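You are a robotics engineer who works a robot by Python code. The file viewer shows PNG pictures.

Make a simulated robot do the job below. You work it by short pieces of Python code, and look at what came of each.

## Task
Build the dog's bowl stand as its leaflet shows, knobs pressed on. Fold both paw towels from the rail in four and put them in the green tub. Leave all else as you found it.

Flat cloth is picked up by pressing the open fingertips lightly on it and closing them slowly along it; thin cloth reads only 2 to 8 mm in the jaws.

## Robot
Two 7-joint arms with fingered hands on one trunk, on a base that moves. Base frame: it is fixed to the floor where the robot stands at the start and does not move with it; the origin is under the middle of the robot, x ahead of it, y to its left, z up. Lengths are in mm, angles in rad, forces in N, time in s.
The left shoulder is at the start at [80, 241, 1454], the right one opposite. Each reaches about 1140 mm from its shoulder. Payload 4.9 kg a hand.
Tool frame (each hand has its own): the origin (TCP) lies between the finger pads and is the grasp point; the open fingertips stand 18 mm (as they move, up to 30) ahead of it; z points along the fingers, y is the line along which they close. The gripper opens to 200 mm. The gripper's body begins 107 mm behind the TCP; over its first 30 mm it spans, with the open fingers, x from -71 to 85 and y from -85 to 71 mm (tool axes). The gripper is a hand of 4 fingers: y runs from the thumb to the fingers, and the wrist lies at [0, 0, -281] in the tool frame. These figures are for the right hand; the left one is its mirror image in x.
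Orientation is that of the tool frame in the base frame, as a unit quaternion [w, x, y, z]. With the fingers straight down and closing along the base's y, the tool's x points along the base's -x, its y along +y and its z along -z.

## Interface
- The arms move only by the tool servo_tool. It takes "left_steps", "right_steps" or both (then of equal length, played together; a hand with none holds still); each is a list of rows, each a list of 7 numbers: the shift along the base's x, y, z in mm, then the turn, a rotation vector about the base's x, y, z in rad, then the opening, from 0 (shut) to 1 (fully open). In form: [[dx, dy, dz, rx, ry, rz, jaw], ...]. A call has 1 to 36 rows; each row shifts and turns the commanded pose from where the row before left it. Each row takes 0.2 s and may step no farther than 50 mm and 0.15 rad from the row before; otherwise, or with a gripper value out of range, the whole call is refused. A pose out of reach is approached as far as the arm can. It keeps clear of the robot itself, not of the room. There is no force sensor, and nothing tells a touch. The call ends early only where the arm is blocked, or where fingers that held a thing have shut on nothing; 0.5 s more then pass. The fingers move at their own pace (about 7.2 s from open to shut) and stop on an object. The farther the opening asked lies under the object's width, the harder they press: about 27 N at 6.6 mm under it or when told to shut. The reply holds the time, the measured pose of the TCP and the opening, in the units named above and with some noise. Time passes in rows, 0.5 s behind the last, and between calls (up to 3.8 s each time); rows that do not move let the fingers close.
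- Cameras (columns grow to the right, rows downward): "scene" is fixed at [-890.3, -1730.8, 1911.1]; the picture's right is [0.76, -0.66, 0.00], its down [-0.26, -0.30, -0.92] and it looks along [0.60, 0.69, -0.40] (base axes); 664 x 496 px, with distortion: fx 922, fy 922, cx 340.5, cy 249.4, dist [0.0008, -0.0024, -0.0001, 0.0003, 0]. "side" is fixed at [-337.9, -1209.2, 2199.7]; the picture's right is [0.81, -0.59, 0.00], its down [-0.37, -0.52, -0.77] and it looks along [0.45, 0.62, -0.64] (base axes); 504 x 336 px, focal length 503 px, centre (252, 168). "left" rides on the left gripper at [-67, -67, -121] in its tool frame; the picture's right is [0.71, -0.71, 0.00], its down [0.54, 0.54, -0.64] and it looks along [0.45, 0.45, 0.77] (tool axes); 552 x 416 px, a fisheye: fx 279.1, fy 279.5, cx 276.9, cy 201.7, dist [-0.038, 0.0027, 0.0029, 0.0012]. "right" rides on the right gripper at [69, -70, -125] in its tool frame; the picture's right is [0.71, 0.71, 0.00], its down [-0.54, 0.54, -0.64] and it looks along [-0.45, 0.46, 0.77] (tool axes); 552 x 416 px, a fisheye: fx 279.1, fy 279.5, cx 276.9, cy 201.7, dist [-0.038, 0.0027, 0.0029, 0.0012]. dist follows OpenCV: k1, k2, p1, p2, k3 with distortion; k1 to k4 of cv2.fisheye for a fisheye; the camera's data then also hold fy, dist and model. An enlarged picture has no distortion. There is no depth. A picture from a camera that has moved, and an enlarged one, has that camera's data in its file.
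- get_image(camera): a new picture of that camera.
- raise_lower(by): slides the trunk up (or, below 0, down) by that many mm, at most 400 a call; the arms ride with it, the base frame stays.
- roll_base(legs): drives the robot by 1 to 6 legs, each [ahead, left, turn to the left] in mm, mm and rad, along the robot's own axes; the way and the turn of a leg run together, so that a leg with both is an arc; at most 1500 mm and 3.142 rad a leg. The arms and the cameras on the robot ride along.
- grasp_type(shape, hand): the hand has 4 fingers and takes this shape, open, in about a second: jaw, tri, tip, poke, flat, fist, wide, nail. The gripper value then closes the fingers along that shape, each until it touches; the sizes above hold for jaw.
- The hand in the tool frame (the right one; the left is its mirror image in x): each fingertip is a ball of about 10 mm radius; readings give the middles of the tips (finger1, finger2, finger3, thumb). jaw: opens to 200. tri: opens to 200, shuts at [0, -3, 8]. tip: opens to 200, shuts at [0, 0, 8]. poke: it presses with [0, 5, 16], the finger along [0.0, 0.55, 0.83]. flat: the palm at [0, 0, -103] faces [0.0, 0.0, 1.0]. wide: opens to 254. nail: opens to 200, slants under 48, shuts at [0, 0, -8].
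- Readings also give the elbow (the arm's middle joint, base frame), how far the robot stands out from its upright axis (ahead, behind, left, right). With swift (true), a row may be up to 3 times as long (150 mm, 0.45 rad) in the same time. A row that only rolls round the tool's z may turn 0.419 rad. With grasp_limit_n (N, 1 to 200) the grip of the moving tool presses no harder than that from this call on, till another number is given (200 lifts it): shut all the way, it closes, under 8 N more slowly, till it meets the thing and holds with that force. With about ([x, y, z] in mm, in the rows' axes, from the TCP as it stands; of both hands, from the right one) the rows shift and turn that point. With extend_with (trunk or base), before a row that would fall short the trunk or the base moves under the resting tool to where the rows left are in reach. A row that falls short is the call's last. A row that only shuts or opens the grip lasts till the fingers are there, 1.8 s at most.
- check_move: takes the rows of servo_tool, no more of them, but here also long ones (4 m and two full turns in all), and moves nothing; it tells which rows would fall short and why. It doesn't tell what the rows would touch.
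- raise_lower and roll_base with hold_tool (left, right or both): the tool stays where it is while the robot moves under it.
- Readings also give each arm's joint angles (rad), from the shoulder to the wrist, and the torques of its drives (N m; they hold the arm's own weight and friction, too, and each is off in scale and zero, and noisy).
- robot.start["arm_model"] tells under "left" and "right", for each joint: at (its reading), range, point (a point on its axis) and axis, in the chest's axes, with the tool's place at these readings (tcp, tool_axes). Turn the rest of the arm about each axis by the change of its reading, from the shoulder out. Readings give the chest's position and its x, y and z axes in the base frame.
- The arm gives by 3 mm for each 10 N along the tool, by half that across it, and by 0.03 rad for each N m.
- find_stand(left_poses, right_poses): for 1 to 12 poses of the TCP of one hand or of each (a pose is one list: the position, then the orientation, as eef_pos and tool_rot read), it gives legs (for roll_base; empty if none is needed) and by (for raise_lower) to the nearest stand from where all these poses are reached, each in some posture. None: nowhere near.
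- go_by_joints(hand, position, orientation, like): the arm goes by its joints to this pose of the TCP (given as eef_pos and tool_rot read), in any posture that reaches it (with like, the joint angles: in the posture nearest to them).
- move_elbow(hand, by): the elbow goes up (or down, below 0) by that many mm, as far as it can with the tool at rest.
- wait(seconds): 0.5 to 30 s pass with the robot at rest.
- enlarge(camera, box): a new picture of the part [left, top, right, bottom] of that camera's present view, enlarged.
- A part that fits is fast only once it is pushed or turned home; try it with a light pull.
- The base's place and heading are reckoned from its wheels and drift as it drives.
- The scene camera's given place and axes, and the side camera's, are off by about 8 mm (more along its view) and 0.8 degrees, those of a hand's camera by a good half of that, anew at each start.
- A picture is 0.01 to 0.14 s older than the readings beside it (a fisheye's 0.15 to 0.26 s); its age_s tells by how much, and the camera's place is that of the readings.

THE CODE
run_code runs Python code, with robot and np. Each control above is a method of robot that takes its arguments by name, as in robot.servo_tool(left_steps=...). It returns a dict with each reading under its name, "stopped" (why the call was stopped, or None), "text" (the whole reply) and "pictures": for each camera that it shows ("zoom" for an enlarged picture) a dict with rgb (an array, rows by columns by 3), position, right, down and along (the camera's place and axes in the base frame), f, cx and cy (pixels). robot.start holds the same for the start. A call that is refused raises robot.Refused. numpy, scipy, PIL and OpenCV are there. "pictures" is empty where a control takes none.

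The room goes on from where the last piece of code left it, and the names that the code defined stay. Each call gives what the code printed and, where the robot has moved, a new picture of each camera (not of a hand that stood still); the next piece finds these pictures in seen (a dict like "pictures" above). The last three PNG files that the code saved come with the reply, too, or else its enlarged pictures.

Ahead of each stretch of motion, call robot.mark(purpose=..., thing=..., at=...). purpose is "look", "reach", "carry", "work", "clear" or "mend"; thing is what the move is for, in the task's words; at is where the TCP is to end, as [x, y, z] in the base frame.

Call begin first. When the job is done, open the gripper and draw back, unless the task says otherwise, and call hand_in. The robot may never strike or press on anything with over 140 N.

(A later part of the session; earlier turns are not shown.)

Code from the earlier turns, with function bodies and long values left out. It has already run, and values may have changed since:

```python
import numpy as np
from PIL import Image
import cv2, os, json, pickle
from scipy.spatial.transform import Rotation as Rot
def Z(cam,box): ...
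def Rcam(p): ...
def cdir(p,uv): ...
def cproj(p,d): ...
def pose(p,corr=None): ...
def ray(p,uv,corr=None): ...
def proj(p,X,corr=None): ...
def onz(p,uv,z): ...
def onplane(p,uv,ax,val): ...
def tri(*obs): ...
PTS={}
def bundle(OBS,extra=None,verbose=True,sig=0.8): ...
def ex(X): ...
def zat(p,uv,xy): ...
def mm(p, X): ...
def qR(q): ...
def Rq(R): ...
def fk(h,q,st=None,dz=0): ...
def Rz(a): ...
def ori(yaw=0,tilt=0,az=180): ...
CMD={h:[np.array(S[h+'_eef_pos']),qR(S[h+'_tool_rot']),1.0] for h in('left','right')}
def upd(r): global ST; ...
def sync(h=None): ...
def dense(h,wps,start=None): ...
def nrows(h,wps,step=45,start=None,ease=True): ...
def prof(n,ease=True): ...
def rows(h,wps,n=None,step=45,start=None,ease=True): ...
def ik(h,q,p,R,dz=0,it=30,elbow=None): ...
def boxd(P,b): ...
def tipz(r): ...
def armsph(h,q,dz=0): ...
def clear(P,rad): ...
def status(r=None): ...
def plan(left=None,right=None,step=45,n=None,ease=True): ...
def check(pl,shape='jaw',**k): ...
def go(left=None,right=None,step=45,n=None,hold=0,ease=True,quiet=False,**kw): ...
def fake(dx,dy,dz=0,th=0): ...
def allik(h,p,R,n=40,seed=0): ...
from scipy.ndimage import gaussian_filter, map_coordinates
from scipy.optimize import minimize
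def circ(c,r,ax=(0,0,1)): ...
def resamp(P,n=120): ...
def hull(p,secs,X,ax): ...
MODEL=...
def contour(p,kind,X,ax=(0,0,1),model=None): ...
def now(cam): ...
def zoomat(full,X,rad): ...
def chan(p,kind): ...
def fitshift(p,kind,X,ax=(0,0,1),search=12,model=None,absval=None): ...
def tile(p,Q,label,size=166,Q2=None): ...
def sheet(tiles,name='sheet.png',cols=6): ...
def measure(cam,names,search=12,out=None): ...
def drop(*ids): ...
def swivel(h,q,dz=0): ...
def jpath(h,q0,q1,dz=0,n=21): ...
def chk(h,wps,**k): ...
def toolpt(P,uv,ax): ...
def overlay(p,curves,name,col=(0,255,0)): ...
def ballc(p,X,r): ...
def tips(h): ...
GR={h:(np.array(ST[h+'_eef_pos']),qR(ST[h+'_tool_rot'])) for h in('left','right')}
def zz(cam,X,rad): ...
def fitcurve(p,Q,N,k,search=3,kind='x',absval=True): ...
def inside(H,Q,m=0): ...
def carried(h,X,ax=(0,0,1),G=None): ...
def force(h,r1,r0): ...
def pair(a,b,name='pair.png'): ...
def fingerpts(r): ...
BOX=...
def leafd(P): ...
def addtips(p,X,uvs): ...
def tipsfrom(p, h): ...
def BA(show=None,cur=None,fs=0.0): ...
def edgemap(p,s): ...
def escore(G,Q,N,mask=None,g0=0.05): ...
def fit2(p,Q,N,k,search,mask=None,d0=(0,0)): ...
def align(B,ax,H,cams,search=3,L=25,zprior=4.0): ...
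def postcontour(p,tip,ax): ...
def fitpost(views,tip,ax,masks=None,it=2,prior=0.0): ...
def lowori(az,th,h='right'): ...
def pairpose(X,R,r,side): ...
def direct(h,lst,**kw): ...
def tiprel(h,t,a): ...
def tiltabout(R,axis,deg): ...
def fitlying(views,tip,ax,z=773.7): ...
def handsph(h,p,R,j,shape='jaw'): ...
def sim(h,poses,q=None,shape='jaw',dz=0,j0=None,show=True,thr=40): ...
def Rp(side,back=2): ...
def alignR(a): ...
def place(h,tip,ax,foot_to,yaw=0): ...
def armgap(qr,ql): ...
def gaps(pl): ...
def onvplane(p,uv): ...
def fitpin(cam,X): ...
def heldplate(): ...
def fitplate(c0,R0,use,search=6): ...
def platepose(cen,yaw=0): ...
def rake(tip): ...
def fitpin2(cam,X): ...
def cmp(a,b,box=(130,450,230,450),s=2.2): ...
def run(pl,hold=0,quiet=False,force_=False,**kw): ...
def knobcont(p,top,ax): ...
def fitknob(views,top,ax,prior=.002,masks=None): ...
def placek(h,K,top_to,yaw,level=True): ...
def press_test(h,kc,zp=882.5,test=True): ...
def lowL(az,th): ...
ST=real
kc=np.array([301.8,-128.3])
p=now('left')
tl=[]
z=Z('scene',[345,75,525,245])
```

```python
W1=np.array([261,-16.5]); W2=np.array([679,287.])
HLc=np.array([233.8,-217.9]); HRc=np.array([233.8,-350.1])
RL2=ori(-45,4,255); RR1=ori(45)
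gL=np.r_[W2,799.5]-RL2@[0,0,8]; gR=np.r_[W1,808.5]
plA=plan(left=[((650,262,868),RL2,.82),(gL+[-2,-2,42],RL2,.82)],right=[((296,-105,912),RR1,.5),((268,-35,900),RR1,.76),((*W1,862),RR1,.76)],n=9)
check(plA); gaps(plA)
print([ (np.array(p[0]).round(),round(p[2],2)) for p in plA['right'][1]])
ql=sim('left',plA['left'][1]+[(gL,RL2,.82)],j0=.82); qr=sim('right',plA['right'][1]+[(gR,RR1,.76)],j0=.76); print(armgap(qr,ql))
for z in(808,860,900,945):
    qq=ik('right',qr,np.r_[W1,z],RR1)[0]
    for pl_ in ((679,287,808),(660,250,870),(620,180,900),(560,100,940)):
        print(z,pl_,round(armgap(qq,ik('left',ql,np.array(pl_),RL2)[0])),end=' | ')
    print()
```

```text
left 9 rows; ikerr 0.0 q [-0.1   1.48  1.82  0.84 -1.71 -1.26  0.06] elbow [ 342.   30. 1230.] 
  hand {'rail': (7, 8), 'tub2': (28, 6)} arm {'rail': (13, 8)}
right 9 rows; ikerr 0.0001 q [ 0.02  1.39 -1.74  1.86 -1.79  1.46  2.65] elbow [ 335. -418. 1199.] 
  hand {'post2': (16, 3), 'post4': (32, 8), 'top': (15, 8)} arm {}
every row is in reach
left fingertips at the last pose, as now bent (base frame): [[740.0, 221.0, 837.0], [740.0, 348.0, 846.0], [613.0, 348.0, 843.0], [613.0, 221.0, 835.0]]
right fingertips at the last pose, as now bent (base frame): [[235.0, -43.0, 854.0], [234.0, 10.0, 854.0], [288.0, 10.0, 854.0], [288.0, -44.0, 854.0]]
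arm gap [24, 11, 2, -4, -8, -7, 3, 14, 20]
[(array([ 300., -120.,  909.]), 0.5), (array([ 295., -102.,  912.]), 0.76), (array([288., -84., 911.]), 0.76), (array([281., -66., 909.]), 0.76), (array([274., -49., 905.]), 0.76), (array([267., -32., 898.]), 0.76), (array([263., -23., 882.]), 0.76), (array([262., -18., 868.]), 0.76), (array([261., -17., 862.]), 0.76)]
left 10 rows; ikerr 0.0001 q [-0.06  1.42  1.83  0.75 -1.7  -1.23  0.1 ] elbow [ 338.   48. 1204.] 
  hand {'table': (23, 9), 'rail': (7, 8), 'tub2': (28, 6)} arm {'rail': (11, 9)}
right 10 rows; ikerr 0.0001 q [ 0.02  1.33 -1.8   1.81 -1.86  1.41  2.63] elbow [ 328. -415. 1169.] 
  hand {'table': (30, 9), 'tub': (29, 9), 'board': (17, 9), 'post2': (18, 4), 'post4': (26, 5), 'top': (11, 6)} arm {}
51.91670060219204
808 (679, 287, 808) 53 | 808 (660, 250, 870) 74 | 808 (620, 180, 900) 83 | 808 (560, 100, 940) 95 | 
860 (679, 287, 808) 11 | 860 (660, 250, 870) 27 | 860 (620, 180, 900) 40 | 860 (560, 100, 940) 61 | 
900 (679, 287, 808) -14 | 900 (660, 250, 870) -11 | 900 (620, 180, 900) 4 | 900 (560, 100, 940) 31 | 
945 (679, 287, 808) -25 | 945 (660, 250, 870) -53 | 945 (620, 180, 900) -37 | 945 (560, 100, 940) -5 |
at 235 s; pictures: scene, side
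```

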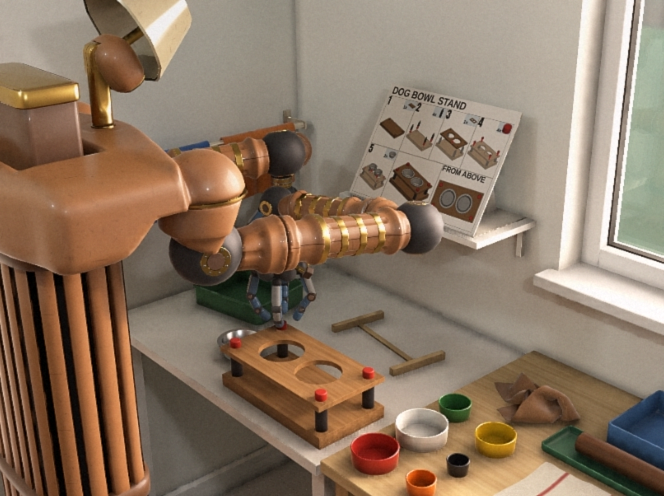

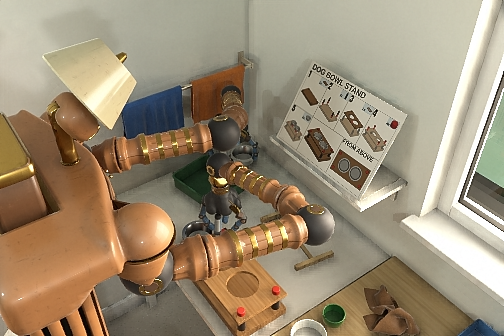

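```python
def swivel(h,q,p,R,j3,dz=0):
    q=np.array(q,float)
    for _ in range(60):
        d=np.clip(j3-q[2],-.06,.06)
        if abs(d)<.004: break
        q[2]+=d*1.0; q,e=ik(h,q,p,R,dz)
    return q
qL=np.array(ST['left_joint angles']); pL=np.array(ST['left_eef_pos'])
for j3 in(2.1,2.25,2.4):
    q0=swivel('left',qL,pL,CMD['left'][1],j3); print('j3',j3,q0.round(2),fk('left',q0)[2][3].round())
    q=q0.copy(); qr=np.array(ST['right_joint angles']); g=[]
    for a,b in zip(plA['left'][1]+[(gL,RL2)],plA['right'][1]+[(gR,RR1)]):
        q=ik('left',q,*a[:2])[0]; qr=ik('right',qr,*b[:2])[0]; g.append(round(armgap(qr,q)))
    print(g,q.round(2),fk('left',q)[2][3].round())
    for z in(808,860,900,945):
        qq=ik('right',qr,np.r_[W1,z],RR1)[0]
        for pl_ in ((679,287,808),(660,250,870),(620,180,900),(560,100,940)):
            print(z,round(armgap(qq,ik('left',q,np.array(pl_),RL2)[0])),end=' | ')
        print()
    for dz in(0,100,200):
      for R in(ori(-45),ori(-135)):
        q2=q.copy()
        for s in np.linspace(0,1,12): q2,e=ik('left',q2,np.array([620,180,900])*(1-s)+np.r_[HLc,880]*s,Rot.from_rotvec(Rot.from_matrix(R@RL2.T).as_rotvec()*s).as_matrix()@RL2,dz)
        print(' hole dz',dz,round(e,4),q2.round(2),fk('left',q2,dz=dz)[2][3].round())
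```

```text
j3 2.1 [-0.37  1.83  2.1   1.5  -1.91 -1.08 -0.2 ] [ 316.  -92. 1379.]
[92, 76, 64, 53, 45, 37, 42, 48, 52, 82] [-0.02  1.51  2.09  0.75 -1.98 -1.12  0.13] [ 342.   61. 1236.]
808 83 | 808 118 | 808 146 | 808 169 | 
860 38 | 860 66 | 860 100 | 860 128 | 
900 8 | 900 27 | 900 64 | 900 97 | 
945 -14 | 945 -16 | 945 23 | 945 63 | 
 hole dz 0 0.0 [-1.47  1.99  2.2   2.29 -1.51 -0.83  0.08] [ -30. -379. 1444.]
 hole dz 0 0.0 [-1.45  2.02  2.23  2.29 -1.52 -0.79 -1.49] [ -20. -372. 1456.]
 hole dz 100 0.0 [-1.41  1.8   2.35  2.18 -1.28 -0.81 -0.02] [  -2. -397. 1456.]
 hole dz 100 0.0 [-1.41  1.79  2.34  2.18 -1.28 -0.82 -1.59] [  -3. -397. 1455.]
 hole dz 200 0.0 [-1.4   1.57  2.41  2.03 -1.11 -0.84 -0.02] [  -1. -402. 1454.]
 hole dz 200 0.0 [-1.43  1.54  2.38  2.03 -1.1  -0.88 -1.57] [ -14. -404. 1442.]
j3 2.25 [-0.31  1.93  2.25  1.5  -2.06 -0.97 -0.14] [ 314.  -63. 1414.]
[129, 111, 97, 83, 70, 61, 63, 67, 69, 98] [ 0.01  1.56  2.25  0.75 -2.15 -1.06  0.17] [ 342.   72. 1252.]
808 99 | 808 138 | 808 173 | 808 183 | 
860 54 | 860 87 | 860 126 | 860 154 | 
900 23 | 900 48 | 900 89 | 900 123 | 
945 -2 | 945 5 | 945 47 | 945 89 | 
 hole dz 0 0.0 [-1.38  2.09  2.31  2.29 -1.55 -0.7   0.08] [   1. -355. 1480.]
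 hole dz 0 0.0 [-1.35  2.12  2.35  2.29 -1.57 -0.65 -1.5 ] [  12. -346. 1492.]
 hole dz 100 0.0 [-1.32  1.87  2.44  2.18 -1.29 -0.69 -0.07] [  31. -381. 1488.]
 hole dz 100 0.0 [-1.31  1.88  2.45  2.18 -1.3  -0.68 -1.65] [  35. -379. 1491.]
 hole dz 200 0.0 [-1.32  1.64  2.49  2.03 -1.12 -0.74 -0.09] [  31. -394. 1481.]
 hole dz 200 0.0 [-1.34  1.62  2.47  2.03 -1.12 -0.75 -1.65] [  25. -396. 1476.]
j3 2.4 [-0.23  2.    2.4   1.5  -2.22 -0.88 -0.06] [ 311.  -33. 1443.]
[159, 139, 122, 107, 92, 81, 81, 84, 85, 112] [ 0.05  1.6   2.4   0.75 -2.32 -1.02  0.21] [ 342.   85. 1266.]
808 113 | 808 156 | 808 194 | 808 183 | 
860 68 | 860 105 | 860 147 | 860 174 | 
900 37 | 900 67 | 900 109 | 900 142 | 
945 11 | 945 25 | 945 65 | 945 108 | 
 hole dz 0 0.0002 [-1.29  2.16  2.42  2.29 -1.6  -0.58  0.08] [  30. -330. 1509.]
 hole dz 0 0.0002 [-1.29  2.16  2.42  2.29 -1.6  -0.58 -1.49] [  30. -330. 1509.]
 hole dz 100 0.0 [-1.22  1.94  2.54  2.18 -1.3  -0.57 -0.13] [  66. -360. 1516.]
 hole dz 100 0.0 [-1.2   1.96  2.56  2.18 -1.3  -0.55 -1.71] [  72. -356. 1521.]
 hole dz 200 0.0001 [-1.24  1.69  2.57  2.03 -1.13 -0.64 -0.16] [  63. -382. 1505.]
 hole dz 200 0.0001 [-1.24  1.69  2.57  2.03 -1.12 -0.64 -1.73] [  63. -382. 1505.]
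at 235 s; pictures: none, as the robot has not moved
```

```python
plL=plan(left=[((650,262,875),RL2,.82),(gL+[-2,-2,45],RL2,.82)],n=5)
q=sim('left',plL['left'][1]); gaps(plL)
qr=np.array(ST['right_joint angles']); pp=gL+[-2,-2,45]
for j3 in(1.5,1.1,.7,.3,0):
    q=swivel('left',q,pp,RL2,j3); print(j3,q.round(2),fk('left',q)[2][3].round(),round(armgap(qr,q)),{k:round(v) for k,v in clear(*armsph('left',q)).items() if v<80})
qd=q.copy()
for z in(808,860,900,945):
    qq=ik('right',qr,np.r_[W1,z],RR1)[0]
    for pl_ in ((679,287,808),(660,240,840),(640,200,860)):
        ql=ik('left',qd,np.array(pl_),RL2)[0]; print(z,round(armgap(qq,ql)),ql[5].round(2),end=' | ')
    print()
for dz in(200,300):
    q2=qd.copy()
    for P in((640,200,860+dz*.4),(520,60,960),(380,-90,950),(*HLc,945),(*HLc,880)):
        q2,e=ik('left',q2,np.array(P,float),RL2,dz); print(dz,P,round(e,4),q2.round(2),fk('left',q2,dz=dz)[2][3].round())
```

```text
left 5 rows; ikerr 0.0001 q [-0.1   1.48  1.82  0.84 -1.71 -1.26  0.06] elbow [ 342.   29. 1232.] 
  hand {'rail': (5, 4), 'tub2': (33, 3)} arm {'rail': (13, 4)}
arm gap [25, 22, 36, 60, 75]
1.5 [-0.11  1.35  1.5   0.84 -1.4  -1.41  0.06] [ 334.   26. 1186.] 64 {'rail': 13}
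1.1 [-0.07  1.19  1.1   0.84 -1.02 -1.58  0.12] [ 319.   42. 1133.] 84 {'rail': 13}
0.7 [ 0.03  1.07  0.7   0.84 -0.66 -1.7   0.23] [ 302.   75. 1096.] 110 {'rail': 13}
0.3 [ 0.18  1.    0.3   0.84 -0.32 -1.77  0.37] [ 286.  116. 1076.] 139 {'rail': 13}
0 [ 0.29  0.99  0.    0.84 -0.06 -1.79  0.47] [ 275.  149. 1071.] 166 {'rail': 13}
808 65 -1.69 | 808 49 -1.86 | 808 37 -1.96 | 
860 68 -1.69 | 860 47 -1.86 | 860 19 -1.96 | 
900 63 -1.69 | 900 29 -1.86 | 900 6 -1.96 | 
945 47 -1.69 | 945 22 -1.86 | 945 2 -1.96 | 
200 (640, 200, 940.0) 0.0 [ 0.2   0.75 -0.    1.01 -0.06 -1.73  0.57] [ 225.  102. 1185.]
200 (520, 60, 960) 0.0046 [-0.01  0.44  0.04  1.6  -0.09 -2.01  0.72] [ 122.   32. 1096.]
200 (380, -90, 950) 0.0059 [-1.29  0.41  1.24  1.94 -0.51 -2.01  0.62] [ -14. -139. 1079.]
200 (np.float64(233.8), np.float64(-217.9), 945) 0.0002 [-1.87  1.03  1.91  2.12 -1.   -1.55  0.45] [-177. -339. 1245.]
200 (np.float64(233.8), np.float64(-217.9), 880) 0.0001 [-1.87  1.    2.01  2.01 -0.93 -1.44  0.49] [-175. -327. 1227.]
300 (640, 200, 980.0) 0.0001 [ 0.21  0.75 -0.01  0.87 -0.06 -1.59  0.58] [ 224.  102. 1284.]
300 (520, 60, 960) 0.0 [ 0.04  0.38 -0.03  1.44 -0.06 -1.8   0.76] [  99.   40. 1183.]
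300 (380, -90, 950) 0.0001 [-0.17  0.11 -0.13  1.78 -0.06 -1.89  1.06] [ -18.   13. 1144.]
300 (np.float64(233.8), np.float64(-217.9), 945) 0.0 [-0.38 -0.05 -0.29  1.95 -0.09 -1.92  1.43] [ -94.   16. 1135.]
300 (np.float64(233.8), np.float64(-217.9), 880) 0.0001 [-0.38 -0.08 -0.28  1.81 -0.09 -1.76  1.43] [-103.   20. 1135.]
at 235 s; pictures: none, as the robot has not moved
```

```python
RL2=ori(-45,5,255); gL=np.r_[W2,799.5]-RL2@[0,0,8]
preL=gL-RL2@[0,0,36]
robot.mark(purpose='reach',thing='second bowl',at=preL.tolist())
plL=plan(left=[((645,258,880),RL2,.82),(preL,RL2,.82)],n=6); sim('left',plL['left'][1])
run(plL,quiet=True)
r=upd(robot.move_elbow(hand='left',by=-160)); print(r['text'][:300]); status()
z=zz('left',np.r_[W2,805],85); uv,s,Q,d=fitshift(z,'w',np.r_[W2,805],search=8); print(onz(z,uv,805).round(1),s)
sheet([tile(z,Q,'left',500)],'a.png')
print(tips('left').round(1))
```

```text
left 6 rows; ikerr 0.0001 q [-0.11  1.46  1.81  0.84 -1.71 -1.24  0.07] elbow [ 341.   26. 1226.] 
  hand {'rail': (13, 3), 'tub2': (29, 4)} arm {'rail': (19, 5)}
t: 239.8
left_eef_pos: [676.9, 283.5, 842.5]
left_tool_rot: [-0.007, 0.381, 0.923, 0.043]
left_width: 164.0
left_shape: jaw
left_fingertips: [[-91.4, -0.1, 9.0], [0.4, 91.1, 8.5], [90.9, -1.0, 9.2], [0.3, -92.5, 8.8]]
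left_joint angles: [0.147, 0.991, 0.356, 0.85, -0.375, -1.74, 0.354]
left_joint to
t 239.8 stopped: None
left [676.9, 283.5, 842.5] err [-1.1  0.2 -0.8] [0.001 0.002 0.003] w 164.0 elbow [284.0, 102.0, 1072.0] q [ 0.15  0.99  0.36  0.85 -0.38 -1.74  0.35]
right [302.2, -128.1, 906.0] err [0.4 0.2 1. ] [-0.004  0.     0.002] w 61.4 elbow [333.0, -539.0, 1239.0] q [ 0.29  1.48 -1.73  2.04 -1.73  1.47  2.55]
chest [-177.8, -208.4, 1284.5] base [-187.3, -206.8, 0.005]
[679.8 290.3 805. ] 0.24773366304086264
[[741.8 219.9 829.3]
 [741.  348.8 840.8]
 [611.9 347.5 837.4]
 [611.7 219.2 826.9]]
at 240 s; pictures: scene, left, side, a.png
```

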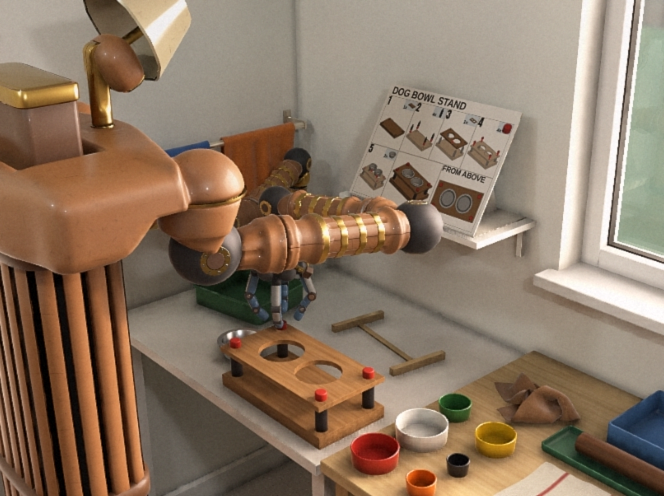

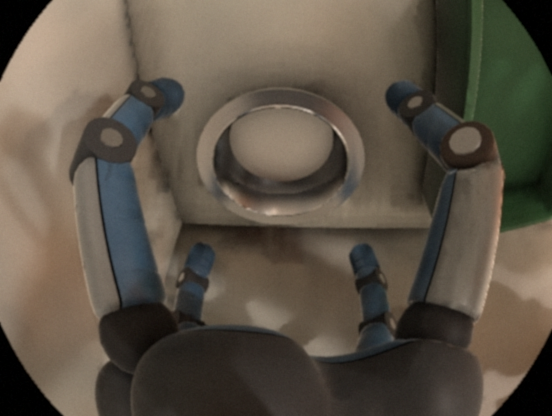

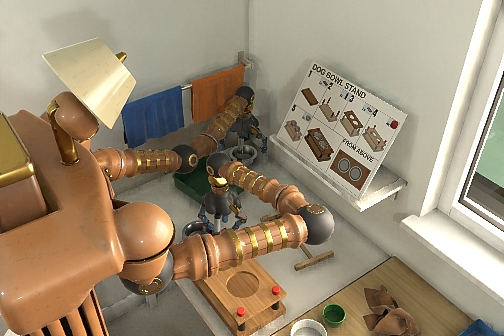

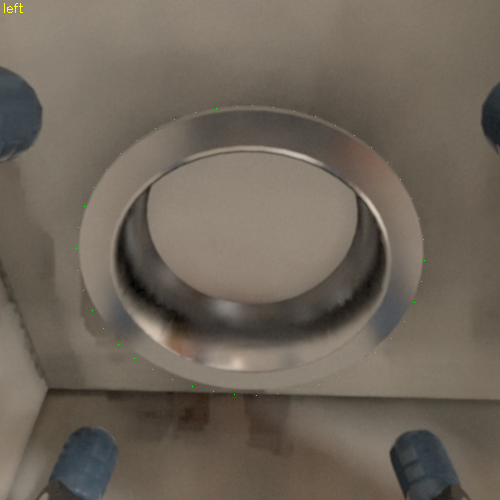

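```python
W2=np.array([679.8,289.3]); RL2=ori(-45,3,260); gL=np.r_[W2,799.5]-RL2@[0,0,8]
plA=plan(left=[(gL,RL2,.8)],right=[((296,-108,912),RR1,.4),((268,-38,905),RR1,.74),((W1[0],W1[1]-1,850),RR1,.76)],n=9)
check(plA); gaps(plA)
ql=sim('left',plA['left'][1],show=False); qr=sim('right',plA['right'][1],show=False)
for P in((*W1,808),(*W1,860),(*W1,900),(258,-25,935),(245,-120,945)):
    print(P,round(armgap(ik('right',qr,np.array(P),RR1)[0],ql)))
```

```text
left 9 rows; ikerr 0.0002 q [ 0.19  1.02  0.35  0.7  -0.35 -1.66  0.37] elbow [ 288.  123. 1082.] 
  hand {'table': (25, 8), 'rail': (9, 8), 'tub2': (32, 3)} arm {'rail': (4, 8)}
right 9 rows; ikerr 0.0001 q [ 0.03  1.38 -1.75  1.86 -1.81  1.45  2.65] elbow [ 334. -417. 1193.] 
  hand {'tub': (38, 8), 'post2': (17, 3), 'post4': (31, 8), 'top': (15, 8)} arm {}
every row is in reach
left fingertips at the last pose, as now bent (base frame): [[743.0, 224.0, 796.0], [743.0, 353.0, 802.0], [615.0, 353.0, 801.0], [614.0, 224.0, 794.0]]
right fingertips at the last pose, as now bent (base frame): [[234.0, -46.0, 842.0], [234.0, 9.0, 842.0], [290.0, 10.0, 842.0], [290.0, -46.0, 842.0]]
arm gap [121, 103, 87, 73, 58, 53, 46, 44, 43]
(np.float64(261.0), np.float64(-16.5), 808) 40
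(np.float64(261.0), np.float64(-16.5), 860) 43
(np.float64(261.0), np.float64(-16.5), 900) 45
(258, -25, 935) 40
(245, -120, 945) 122
at 240 s; pictures: scene, side
```

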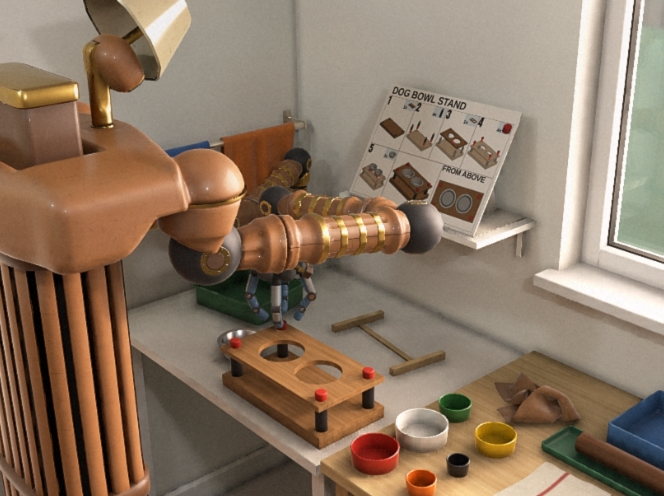

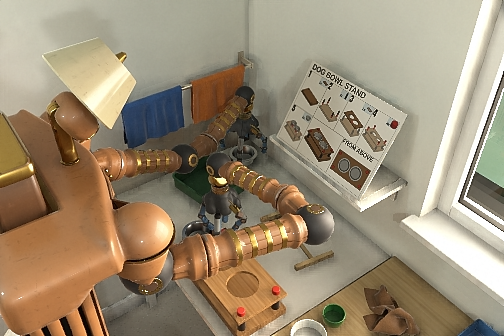

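```python
robot.mark(purpose='reach',thing='both bowls',at=[*W1,850])
run(plA,hold=1)
tl=[]
for c,W in(('left',W2),('right',W1),('side',W1)):
    z=zz(c,np.r_[W,805],85); uv,s,Q,d=fitshift(z,'w',np.r_[W,805],search=6); print(c,onz(z,uv,805).round(1),round(s,2)); tl.append(tile(z,Q,c,400))
sheet(tl,'a.png'); print(tips('left').round(1),tips('right').round(1))
```

```text
t 242.2 stopped: None
left [679.5, 288.8, 806.8] err [-0.2 -0.1 -0.7] [-0.004 -0.002  0.001] w 160.3 elbow [287.0, 116.0, 1083.0] q [ 0.18  1.02  0.37  0.71 -0.36 -1.66  0.36]
right [261.0, -17.7, 850.7] err [-0.  -0.2  0.7] [-0.004  0.     0.002] w 146.0 elbow [336.0, -419.0, 1203.0] q [ 0.02  1.4  -1.77  1.86 -1.79  1.43  2.65]
chest [-177.8, -208.0, 1284.5] base [-187.3, -206.8, 0.005]
left [680.  289.4 805. ] 0.35
right [263.1 -15.7 805. ] 0.33
side [261.3 -15.1 805. ] 0.19
[[743.1 225.5 796.3]
 [742.8 352.9 802.2]
 [615.8 353.3 801.2]
 [616.7 225.3 796.4]] [[200.8 -77.8 843.3]
 [200.8  41.7 842.4]
 [320.3  42.2 842.1]
 [321.5 -78.7 842.4]]
at 242 s; pictures: scene, right, left, side, a.png
```

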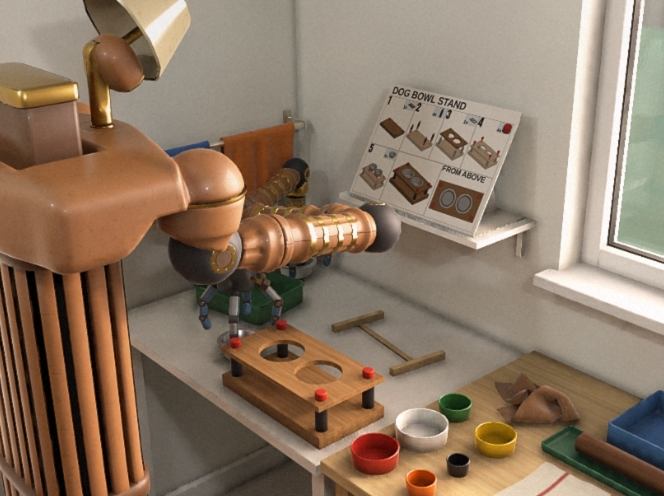

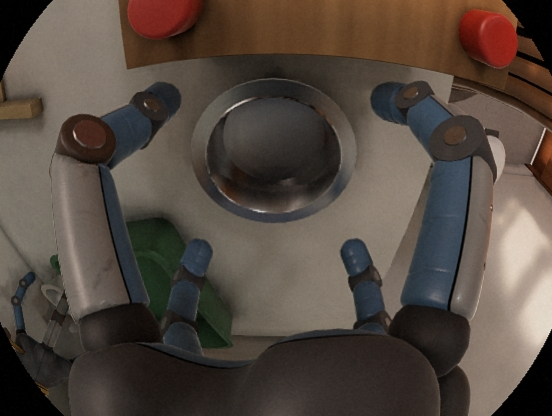

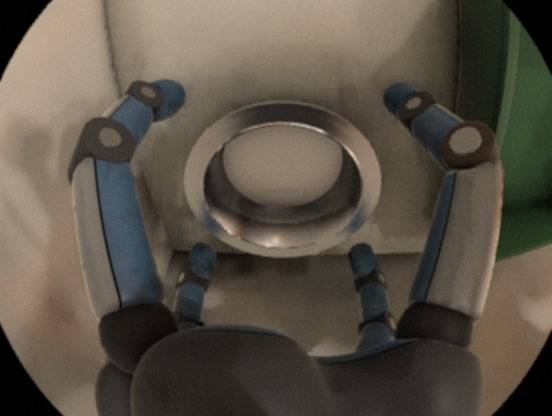

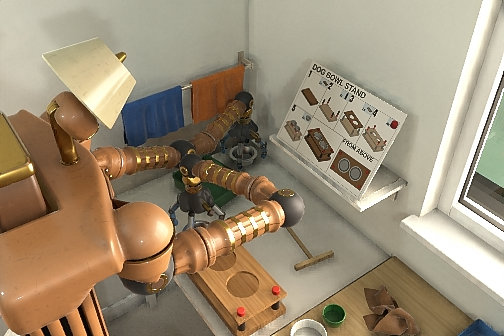

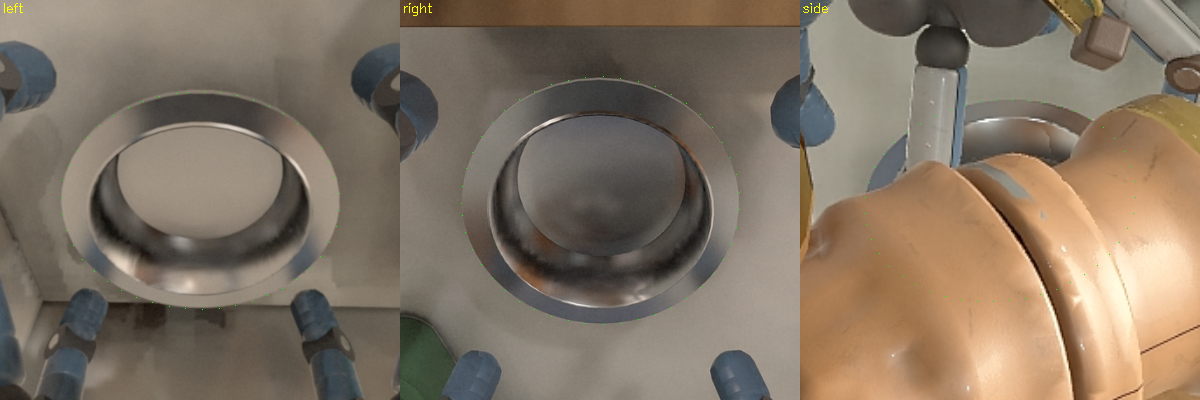

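```python
W1=np.array([262.8,-15.7])
robot.mark(purpose='reach',thing='both bowls',at=[*W1,808])
pl={**direct('right',[((*W1,836),None,.74),((*W1,818),None,.72),((*W1,808),None,.70),(None,None,.5),(None,None,.5)]),
    **direct('left',[(None,None,.76),(None,None,.72),(None,None,.70),(None,None,.5),(None,None,.5)])}
run(pl,grasp_limit_n=12)
print(tips('left').round(1),tips('right').round(1))
```

```text
t 245.3 stopped: None
left [678.5, 288.2, 807.6] err [-1.2 -0.7  0.1] [-0.004 -0.002  0.001] w 110.0 elbow [286.0, 115.0, 1080.0] q [ 0.18  1.01  0.37  0.72 -0.36 -1.66  0.36]
right [263.1, -16.1, 808.7] err [ 0.3 -0.4  0.7] [-0.004  0.     0.002] w 117.5 elbow [330.0, -415.0, 1181.0] q [ 0.01  1.36 -1.82  1.81 -1.84  1.39  2.64]
chest [-177.7, -207.9, 1284.5] base [-187.3, -206.8, 0.005]
[[721.6 247.  798.8]
 [726.7 334.5 802. ]
 [632.1 334.  801.3]
 [633.  242.9 797.9]] [[215.3 -64.5 800.9]
 [213.1  31.5 800.3]
 [312.6  33.4 800.8]
 [311.1 -63.9 800.9]]
at 245 s; pictures: scene, right, left, side
```

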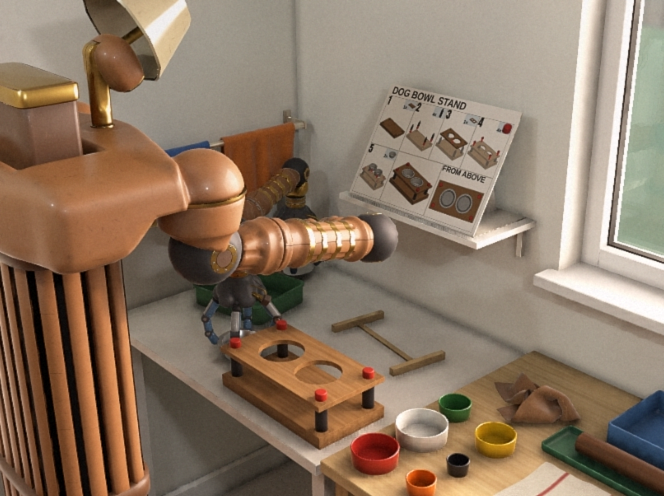

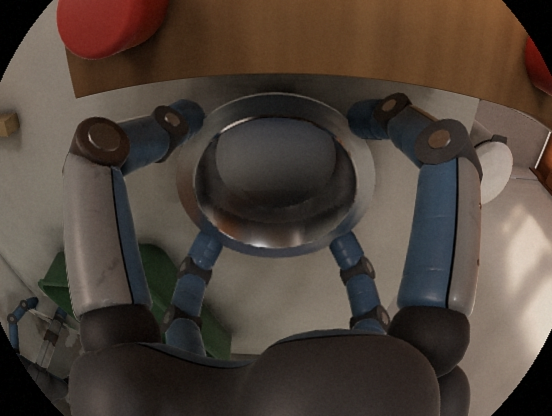

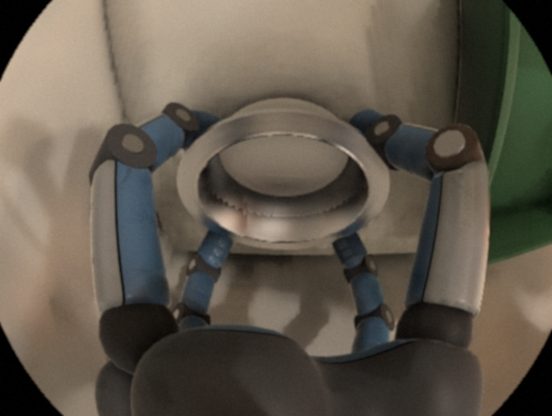

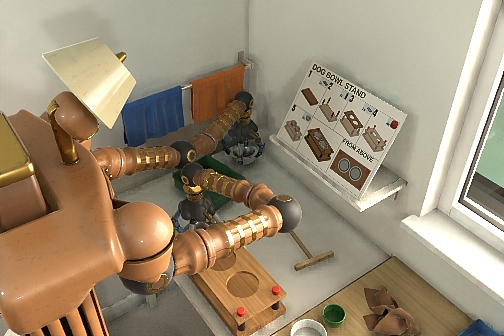

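```python
def fitring(views,c,ax=(0,0,1),radii=(62.6,),prior=2e-4,name='fp.png',steps=(2.,1.,.5)):
    ax=np.array(ax,float); u=np.cross(ax,[.3,.5,.1]);u/=np.linalg.norm(u);v=np.cross(ax,u); c=np.array(c,float)
    def unp(x):
        a=ax+u*x[3]/60+v*x[4]/60; return c+x[:3],a/np.linalg.norm(a)
    def pts(p,t,a):
        Qs=[];Ns=[]
        for r in radii:
            Q=proj(p,circ(t,r,a)); T=np.roll(Q,-1,0)-np.roll(Q,1,0); N=np.c_[T[:,1],-T[:,0]]; N/=np.linalg.norm(N,axis=1)[:,None]+1e-9; Qs.append(Q);Ns.append(N)
        return np.vstack(Qs),np.vstack(Ns)
    x=np.zeros(5)
    for s in steps:
        Gs=[]
        for p in views:
            I=np.log(p['rgb'].astype(float)+8); sg=max(1.2,s/mm(p,c)); Gs.append([(gaussian_filter(I[...,k],sg,order=(0,1))*sg,gaussian_filter(I[...,k],sg,order=(1,0))*sg) for k in(0,2)])
        def f(x):
            t,a=unp(x); sc=0
            for p,G in zip(views,Gs):
                Q,N=pts(p,t,a); co=[Q[:,1],Q[:,0]]; g=sum(np.abs(map_coordinates(gx,co,order=1)*N[:,0]+map_coordinates(gy,co,order=1)*N[:,1]) for gx,gy in G); sc+=(g/(g+.06)).mean()
            return -sc+prior*(x@x)
        x=minimize(f,x,method='Nelder-Mead',options=dict(xatol=.03,fatol=1e-5,initial_simplex=np.vstack([x,x+np.eye(5)*s*1.5]),maxfev=700)).x
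    t,a=unp(x); T=[]
    for p in views:
        im=(255*(p['rgb']/255.)**.7).astype(np.uint8).copy()
        for q in pts(p,t,a)[0]: cv2.circle(im,(int(round(q[0])),int(round(q[1]))),1,(0,255,0),-1)
        T.append(cv2.resize(im,(500,500)))
    Image.fromarray(np.hstack(T)).save(name); return t,a,-f(x)
zl=zz('left',np.r_[W2,810],80); zd=zz('side',np.r_[W2,810],80); zr=zz('right',np.r_[W1,805],80)
print(fitring([zl,zd],np.r_[W2,812],[0,-.0,1]+np.array([0,.1,0]),radii=(62.6,),name='a.png'))
print(fitring([zr],np.r_[W1,806],radii=(62.6,),name='b.png'))
```

```text
(array([686.031, 295.139, 801.852]), array([0.017, 0.154, 0.988]), np.float64(1.23914805623788))
(array([263.505, -16.44 , 803.952]), array([0.002, 0.002, 1.   ]), np.float64(0.7126628826963217))
at 245 s; pictures: a.png, b.png
```

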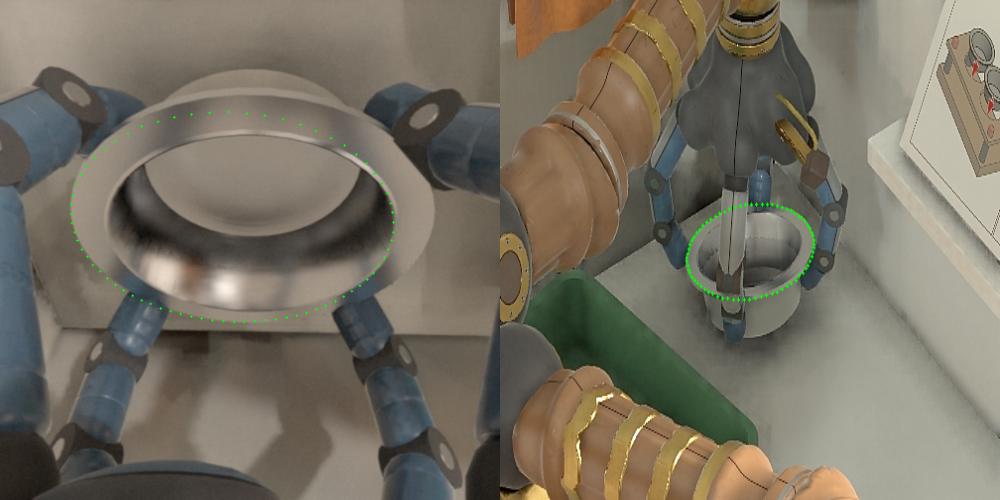

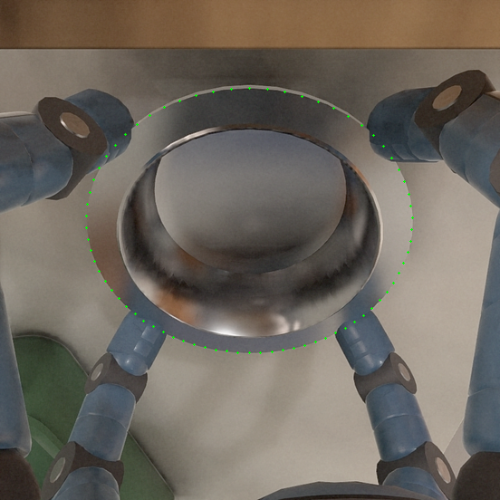

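```python
best=max(((fitring([zr],[263.4,-16.3,804.5],radii=(62.6,ri),steps=(.5,),name='x.png'),ri) for ri in(48.5,49.5,50.5,51.5)),key=lambda a:a[0][2]); print(best); RI=best[1]
res=[fitring([zl,zd],np.r_[W2+[0,1],z0],[0,ty,1],radii=(62.6,RI),name='x.png',steps=(1.5,.6)) for z0,ty in((812,.15),(816,.2),(820,.25),(814,.28))]
for r_ in res: print(r_)
b=max(res,key=lambda a:a[2]); print(fitring([zl,zd],b[0],b[1],radii=(62.6,RI),name='a.png',steps=(.5,)))
```

```text
((array([263.528, -16.362, 804.45 ]), array([0.01 , 0.007, 1.   ]), np.float64(0.7625027017100722)), 50.5)
(array([678.53 , 283.511, 814.156]), array([0.009, 0.182, 0.983]), np.float64(1.4021945723611076))
(array([681.009, 292.393, 817.05 ]), array([0.043, 0.157, 0.987]), np.float64(0.9748423393265486))
(array([678.947, 291.738, 819.862]), array([-0.011,  0.189,  0.982]), np.float64(0.9927588160266058))
(array([677.266, 288.829, 813.236]), array([-0.017,  0.264,  0.964]), np.float64(1.172163125063862))
(array([678.549, 283.466, 814.213]), array([0.008, 0.182, 0.983]), np.float64(1.3963300915643835))
at 245 s; pictures: x.png, a.png
```

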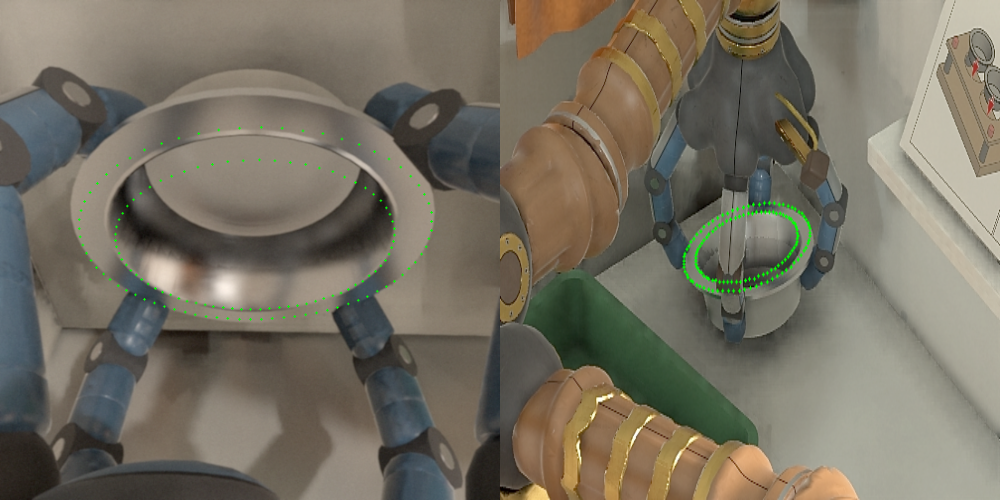

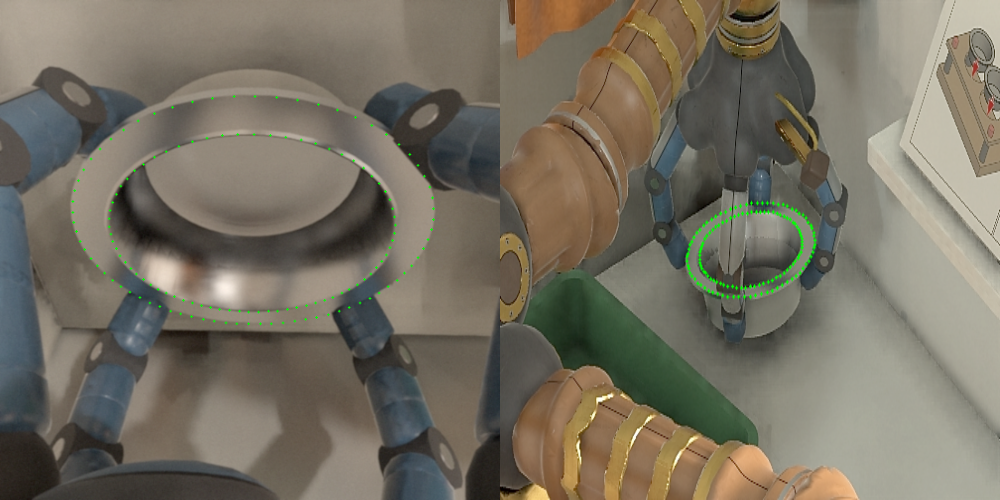

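```python
GR['right']=(np.array(ST['right_eef_pos']),qR(ST['right_tool_rot'])); B1=(np.array([263.4,-16.3,804.7]),np.array([0,0,1.]))
robot.mark(purpose='mend',thing='second bowl, level grip; first bowl lifted',at=[679.8,289,810])
RL2=ori(-45,1,260); gL=np.r_[W2,802]-RL2@[0,0,8]; pR=CMD['right'][0].copy()
pl={**direct('left',[(None,None,.57),(None,None,.6),(None,None,.63),(None,None,.66),(None,None,.7),(gL,RL2,.74),(gL,RL2,.74)]),
    **direct('right',[(pR+[0,0,d],None,.5) for d in(4,12,28,52,82,108,124)])}
gaps(pl); run(pl,hold=1)
zl=zz('left',np.r_[W2,805],80); print(fitring([zl],np.r_[W2+[0,-3],805],radii=(62.6,RI),name='a.png'))
X,ax=carried('right',B1[0]); print(X); zr=zz('right',X,80); print(fitring([zr],X,radii=(62.6,RI),name='b.png'))
print(tips('left').round(1),ST['right_fingertips'])
```

```text
arm gap [38, 38, 39, 42, 44, 46, 40]
t 247.6 stopped: None
left [678.9, 288.3, 810.2] err [-0.9 -0.9  0.2] [-0.002 -0.001  0.001] w 146.9 elbow [289.0, 121.0, 1089.0] q [ 0.19  1.03  0.39  0.69 -0.34 -1.67  0.36]
right [262.8, -16.0, 930.8] err [ 0.  -0.3 -1.2] [-0.004  0.     0.002] w 117.5 elbow [342.0, -421.0, 1247.0] q [ 0.02  1.5  -1.67  1.9  -1.68  1.51  2.66]
chest [-177.7, -207.9, 1284.5] base [-187.3, -206.8, 0.005]
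(array([680.928, 288.328, 805.651]), array([-0.012,  0.006,  1.   ]), np.float64(0.4321925293259001))
[263.1 -16.2 926.8]
(array([262.619, -16.193, 925.756]), array([-0.   , -0.008,  1.   ]), np.float64(0.7677697454740806))
[[737.9 229.  801.2]
 [738.1 348.2 803.8]
 [619.5 348.2 803.5]
 [620.  229.8 800.6]] [[68.0, -0.3, 8.0], [1.5, 69.1, 8.2], [-70.0, -0.1, 7.7], [0.0, -67.7, 8.0]]
at 248 s; pictures: scene, right, left, side, a.png, b.png
```

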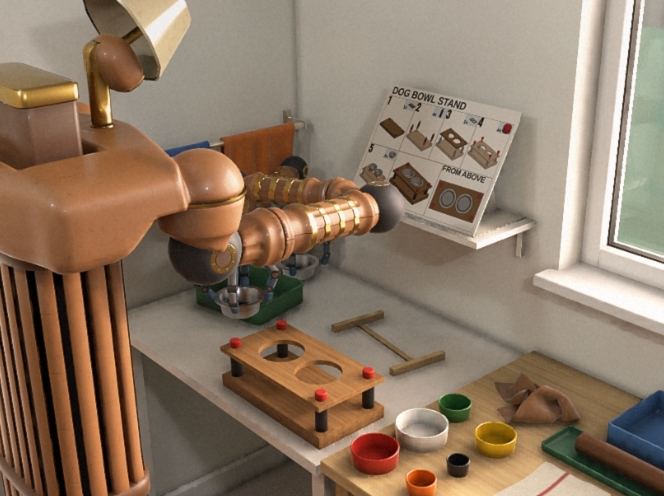

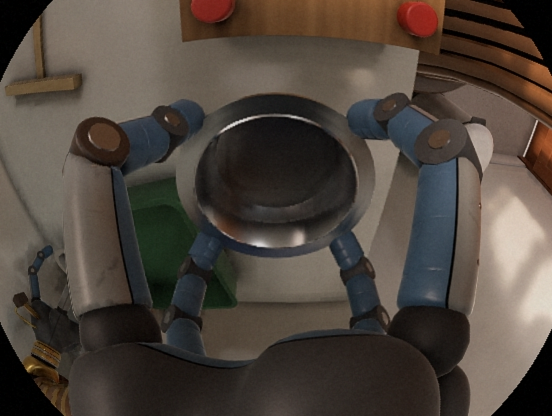

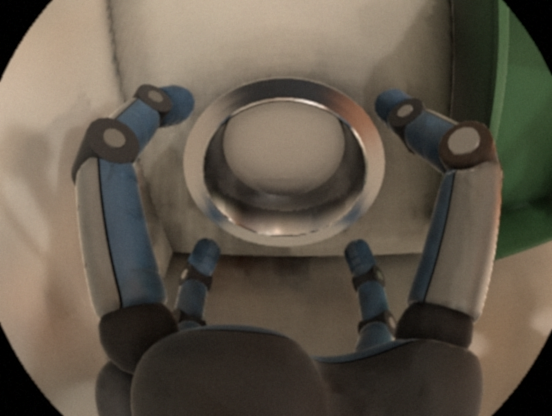

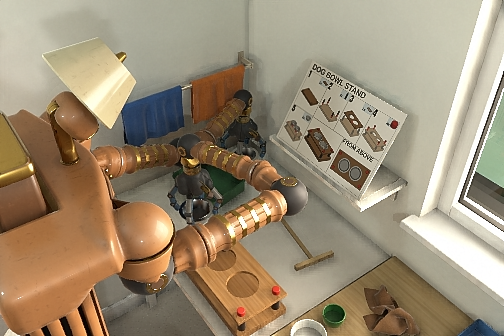

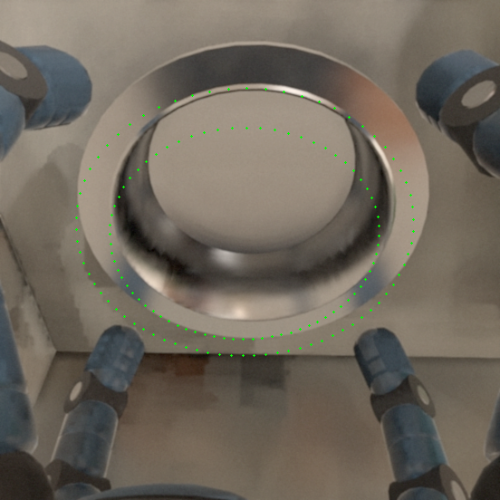

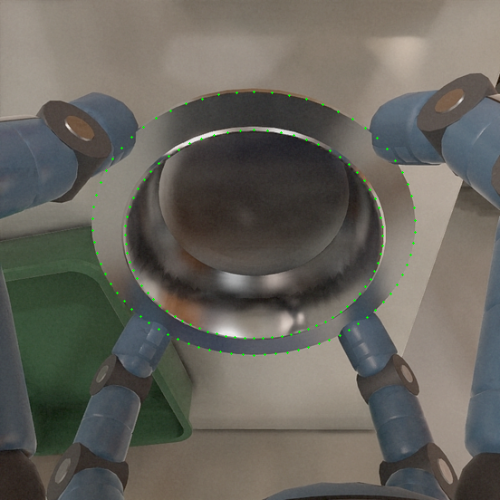

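```python
t,a,s=fitring([zl],[678.5,276,805],radii=(62.6,RI),name='a.png'); print(t,a,s); W2=t[:2].copy()
offR=np.array(ST['right_eef_pos'])-np.array([262.8,-16.2,926.2])
tgt=np.r_[HRc,918]+offR
gL=np.r_[W2,801.6]-RL2@[0,0,8]
plR=plan(right=[((254,-45,943),RR1,.5),((236,-200,943),RR1,.5),((tgt[0],tgt[1]+25,932),RR1,.5),(tgt,RR1,.5)],n=12)
n=12; plR.update(direct('left',[(gL,RL2,.74),(gL,RL2,.72),(None,None,.68),(None,None,.65),(None,None,.62)]+[(None,None,.5)]*(n-5)))
check(plR); gaps(plR)
```

```text
[678.504 276.895 804.053] [ 0.002 -0.002  1.   ] 0.7746436253465793
right 12 rows; ikerr 0.0 q [ 0.85  1.57 -1.82  2.49 -1.77  1.42  2.44] elbow [ 220. -756. 1276.] 
  hand {} arm {}
left 12 rows; ikerr 0.0 q [ 0.17  1.02  0.38  0.71 -0.35 -1.68  0.37] elbow [ 289.  118. 1083.] 
  hand {'table': (30, 2), 'rail': (12, 0), 'tub2': (36, 0)} arm {'rail': (8, 11)}
every row is in reach
left fingertips at the last pose, as now bent (base frame): [[737.0, 217.0, 801.0], [737.0, 336.0, 803.0], [618.0, 336.0, 802.0], [619.0, 217.0, 800.0]]
right fingertips at the last pose, as now bent (base frame): [[186.0, -398.0, 913.0], [185.0, -302.0, 913.0], [284.0, -301.0, 913.0], [282.0, -398.0, 913.0]]
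arm gap [40, 66, 94, 124, 155, 186, 217, 248, 279, 311, 335, 346]
at 248 s; pictures: scene, side, a.png
```

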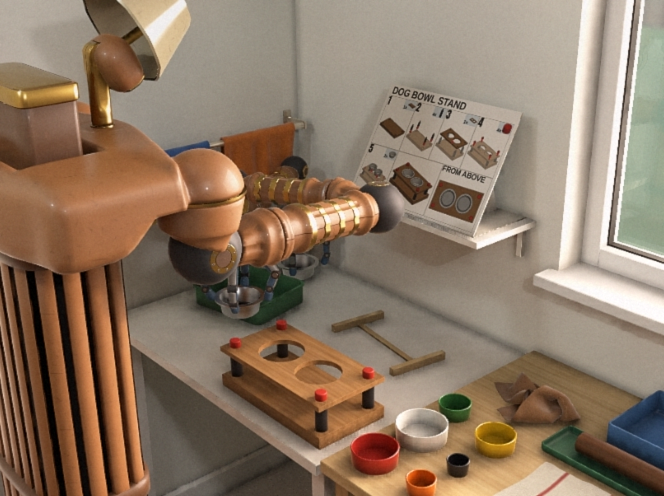

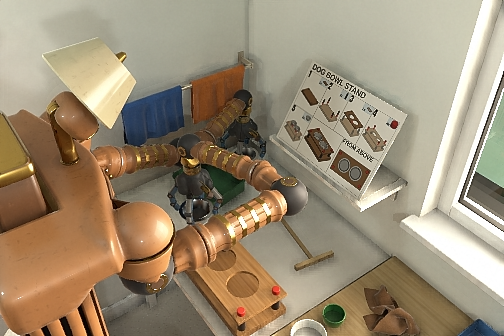

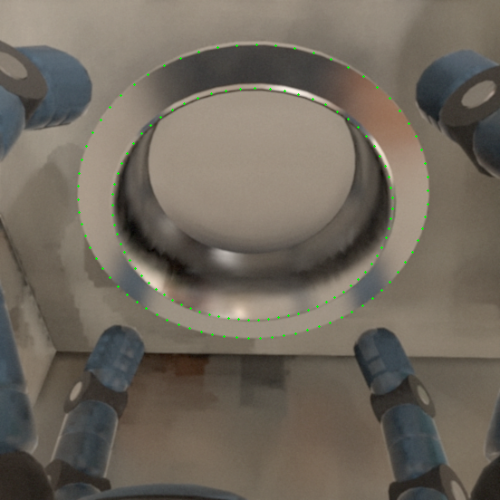

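```python
RL2=ori(-45); gL=np.r_[W2,809.2]
plR.update(direct('left',[((gL+CMD['left'][0])/2,RL2,.74),(gL,RL2,.72),(None,None,.68),(None,None,.65),(None,None,.62)]+[(None,None,.5)]*(n-5)))
robot.mark(purpose='carry',thing='first bowl to the right hole',at=tgt.tolist())
run(plR,hold=1)
zl=zz('left',np.r_[W2,805],80); tL=fitring([zl],np.r_[W2,805],radii=(62.6,RI),name='a.png'); print(tL)
X,ax=carried('right',B1[0]); print(X); zr=zz('right',X,80); zs=zz('scene',X-[0,0,25],90); print(fitring([zr,zs],X,radii=(62.6,RI),name='b.png',steps=(.7,.4)))
print(tips('left').round(1))
zs=zz('scene',np.r_[HRc,864.3],75); uv,s,Q,d=fitshift(zs,'H',np.r_[HRc,864.3],search=3); print('hole',onz(zs,uv,864.3)); sheet([tile(zs,Q,'hole',500)],'c.png')
```

```text
t 251.2 stopped: None
left [677.6, 275.6, 809.5] err [-0.9 -1.3  0.3] [ 0.003 -0.003  0.001] w 117.5 elbow [288.0, 116.0, 1085.0] q [ 0.18  1.02  0.39  0.71 -0.33 -1.68  0.36]
right [234.1, -350.4, 921.0] err [ 0.3 -0.5 -1.6] [-0.003  0.001  0.002] w 117.5 elbow [221.0, -760.0, 1265.0] q [ 0.85  1.55 -1.81  2.48 -1.78  1.45  2.44]
chest [-178.1, -210.1, 1285.5] base [-187.3, -206.8, 0.005]
(array([678.092, 274.351, 804.144]), array([-0.005, -0.003,  1.   ]), np.float64(0.7359904497299267))
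[ 234.397 -350.593  916.999]
(array([ 233.951, -350.364,  915.515]), array([-0.  , -0.01,  1.  ]), np.float64(1.39117445104744))
[[727.5 225.6 801.6]
 [726.6 324.4 801.6]
 [628.6 323.6 801.6]
 [629.8 227.4 801.6]]
hole [ 231.902 -352.676  864.3  ]
at 251 s; pictures: scene, right, left, side, a.png, b.png, c.png
```

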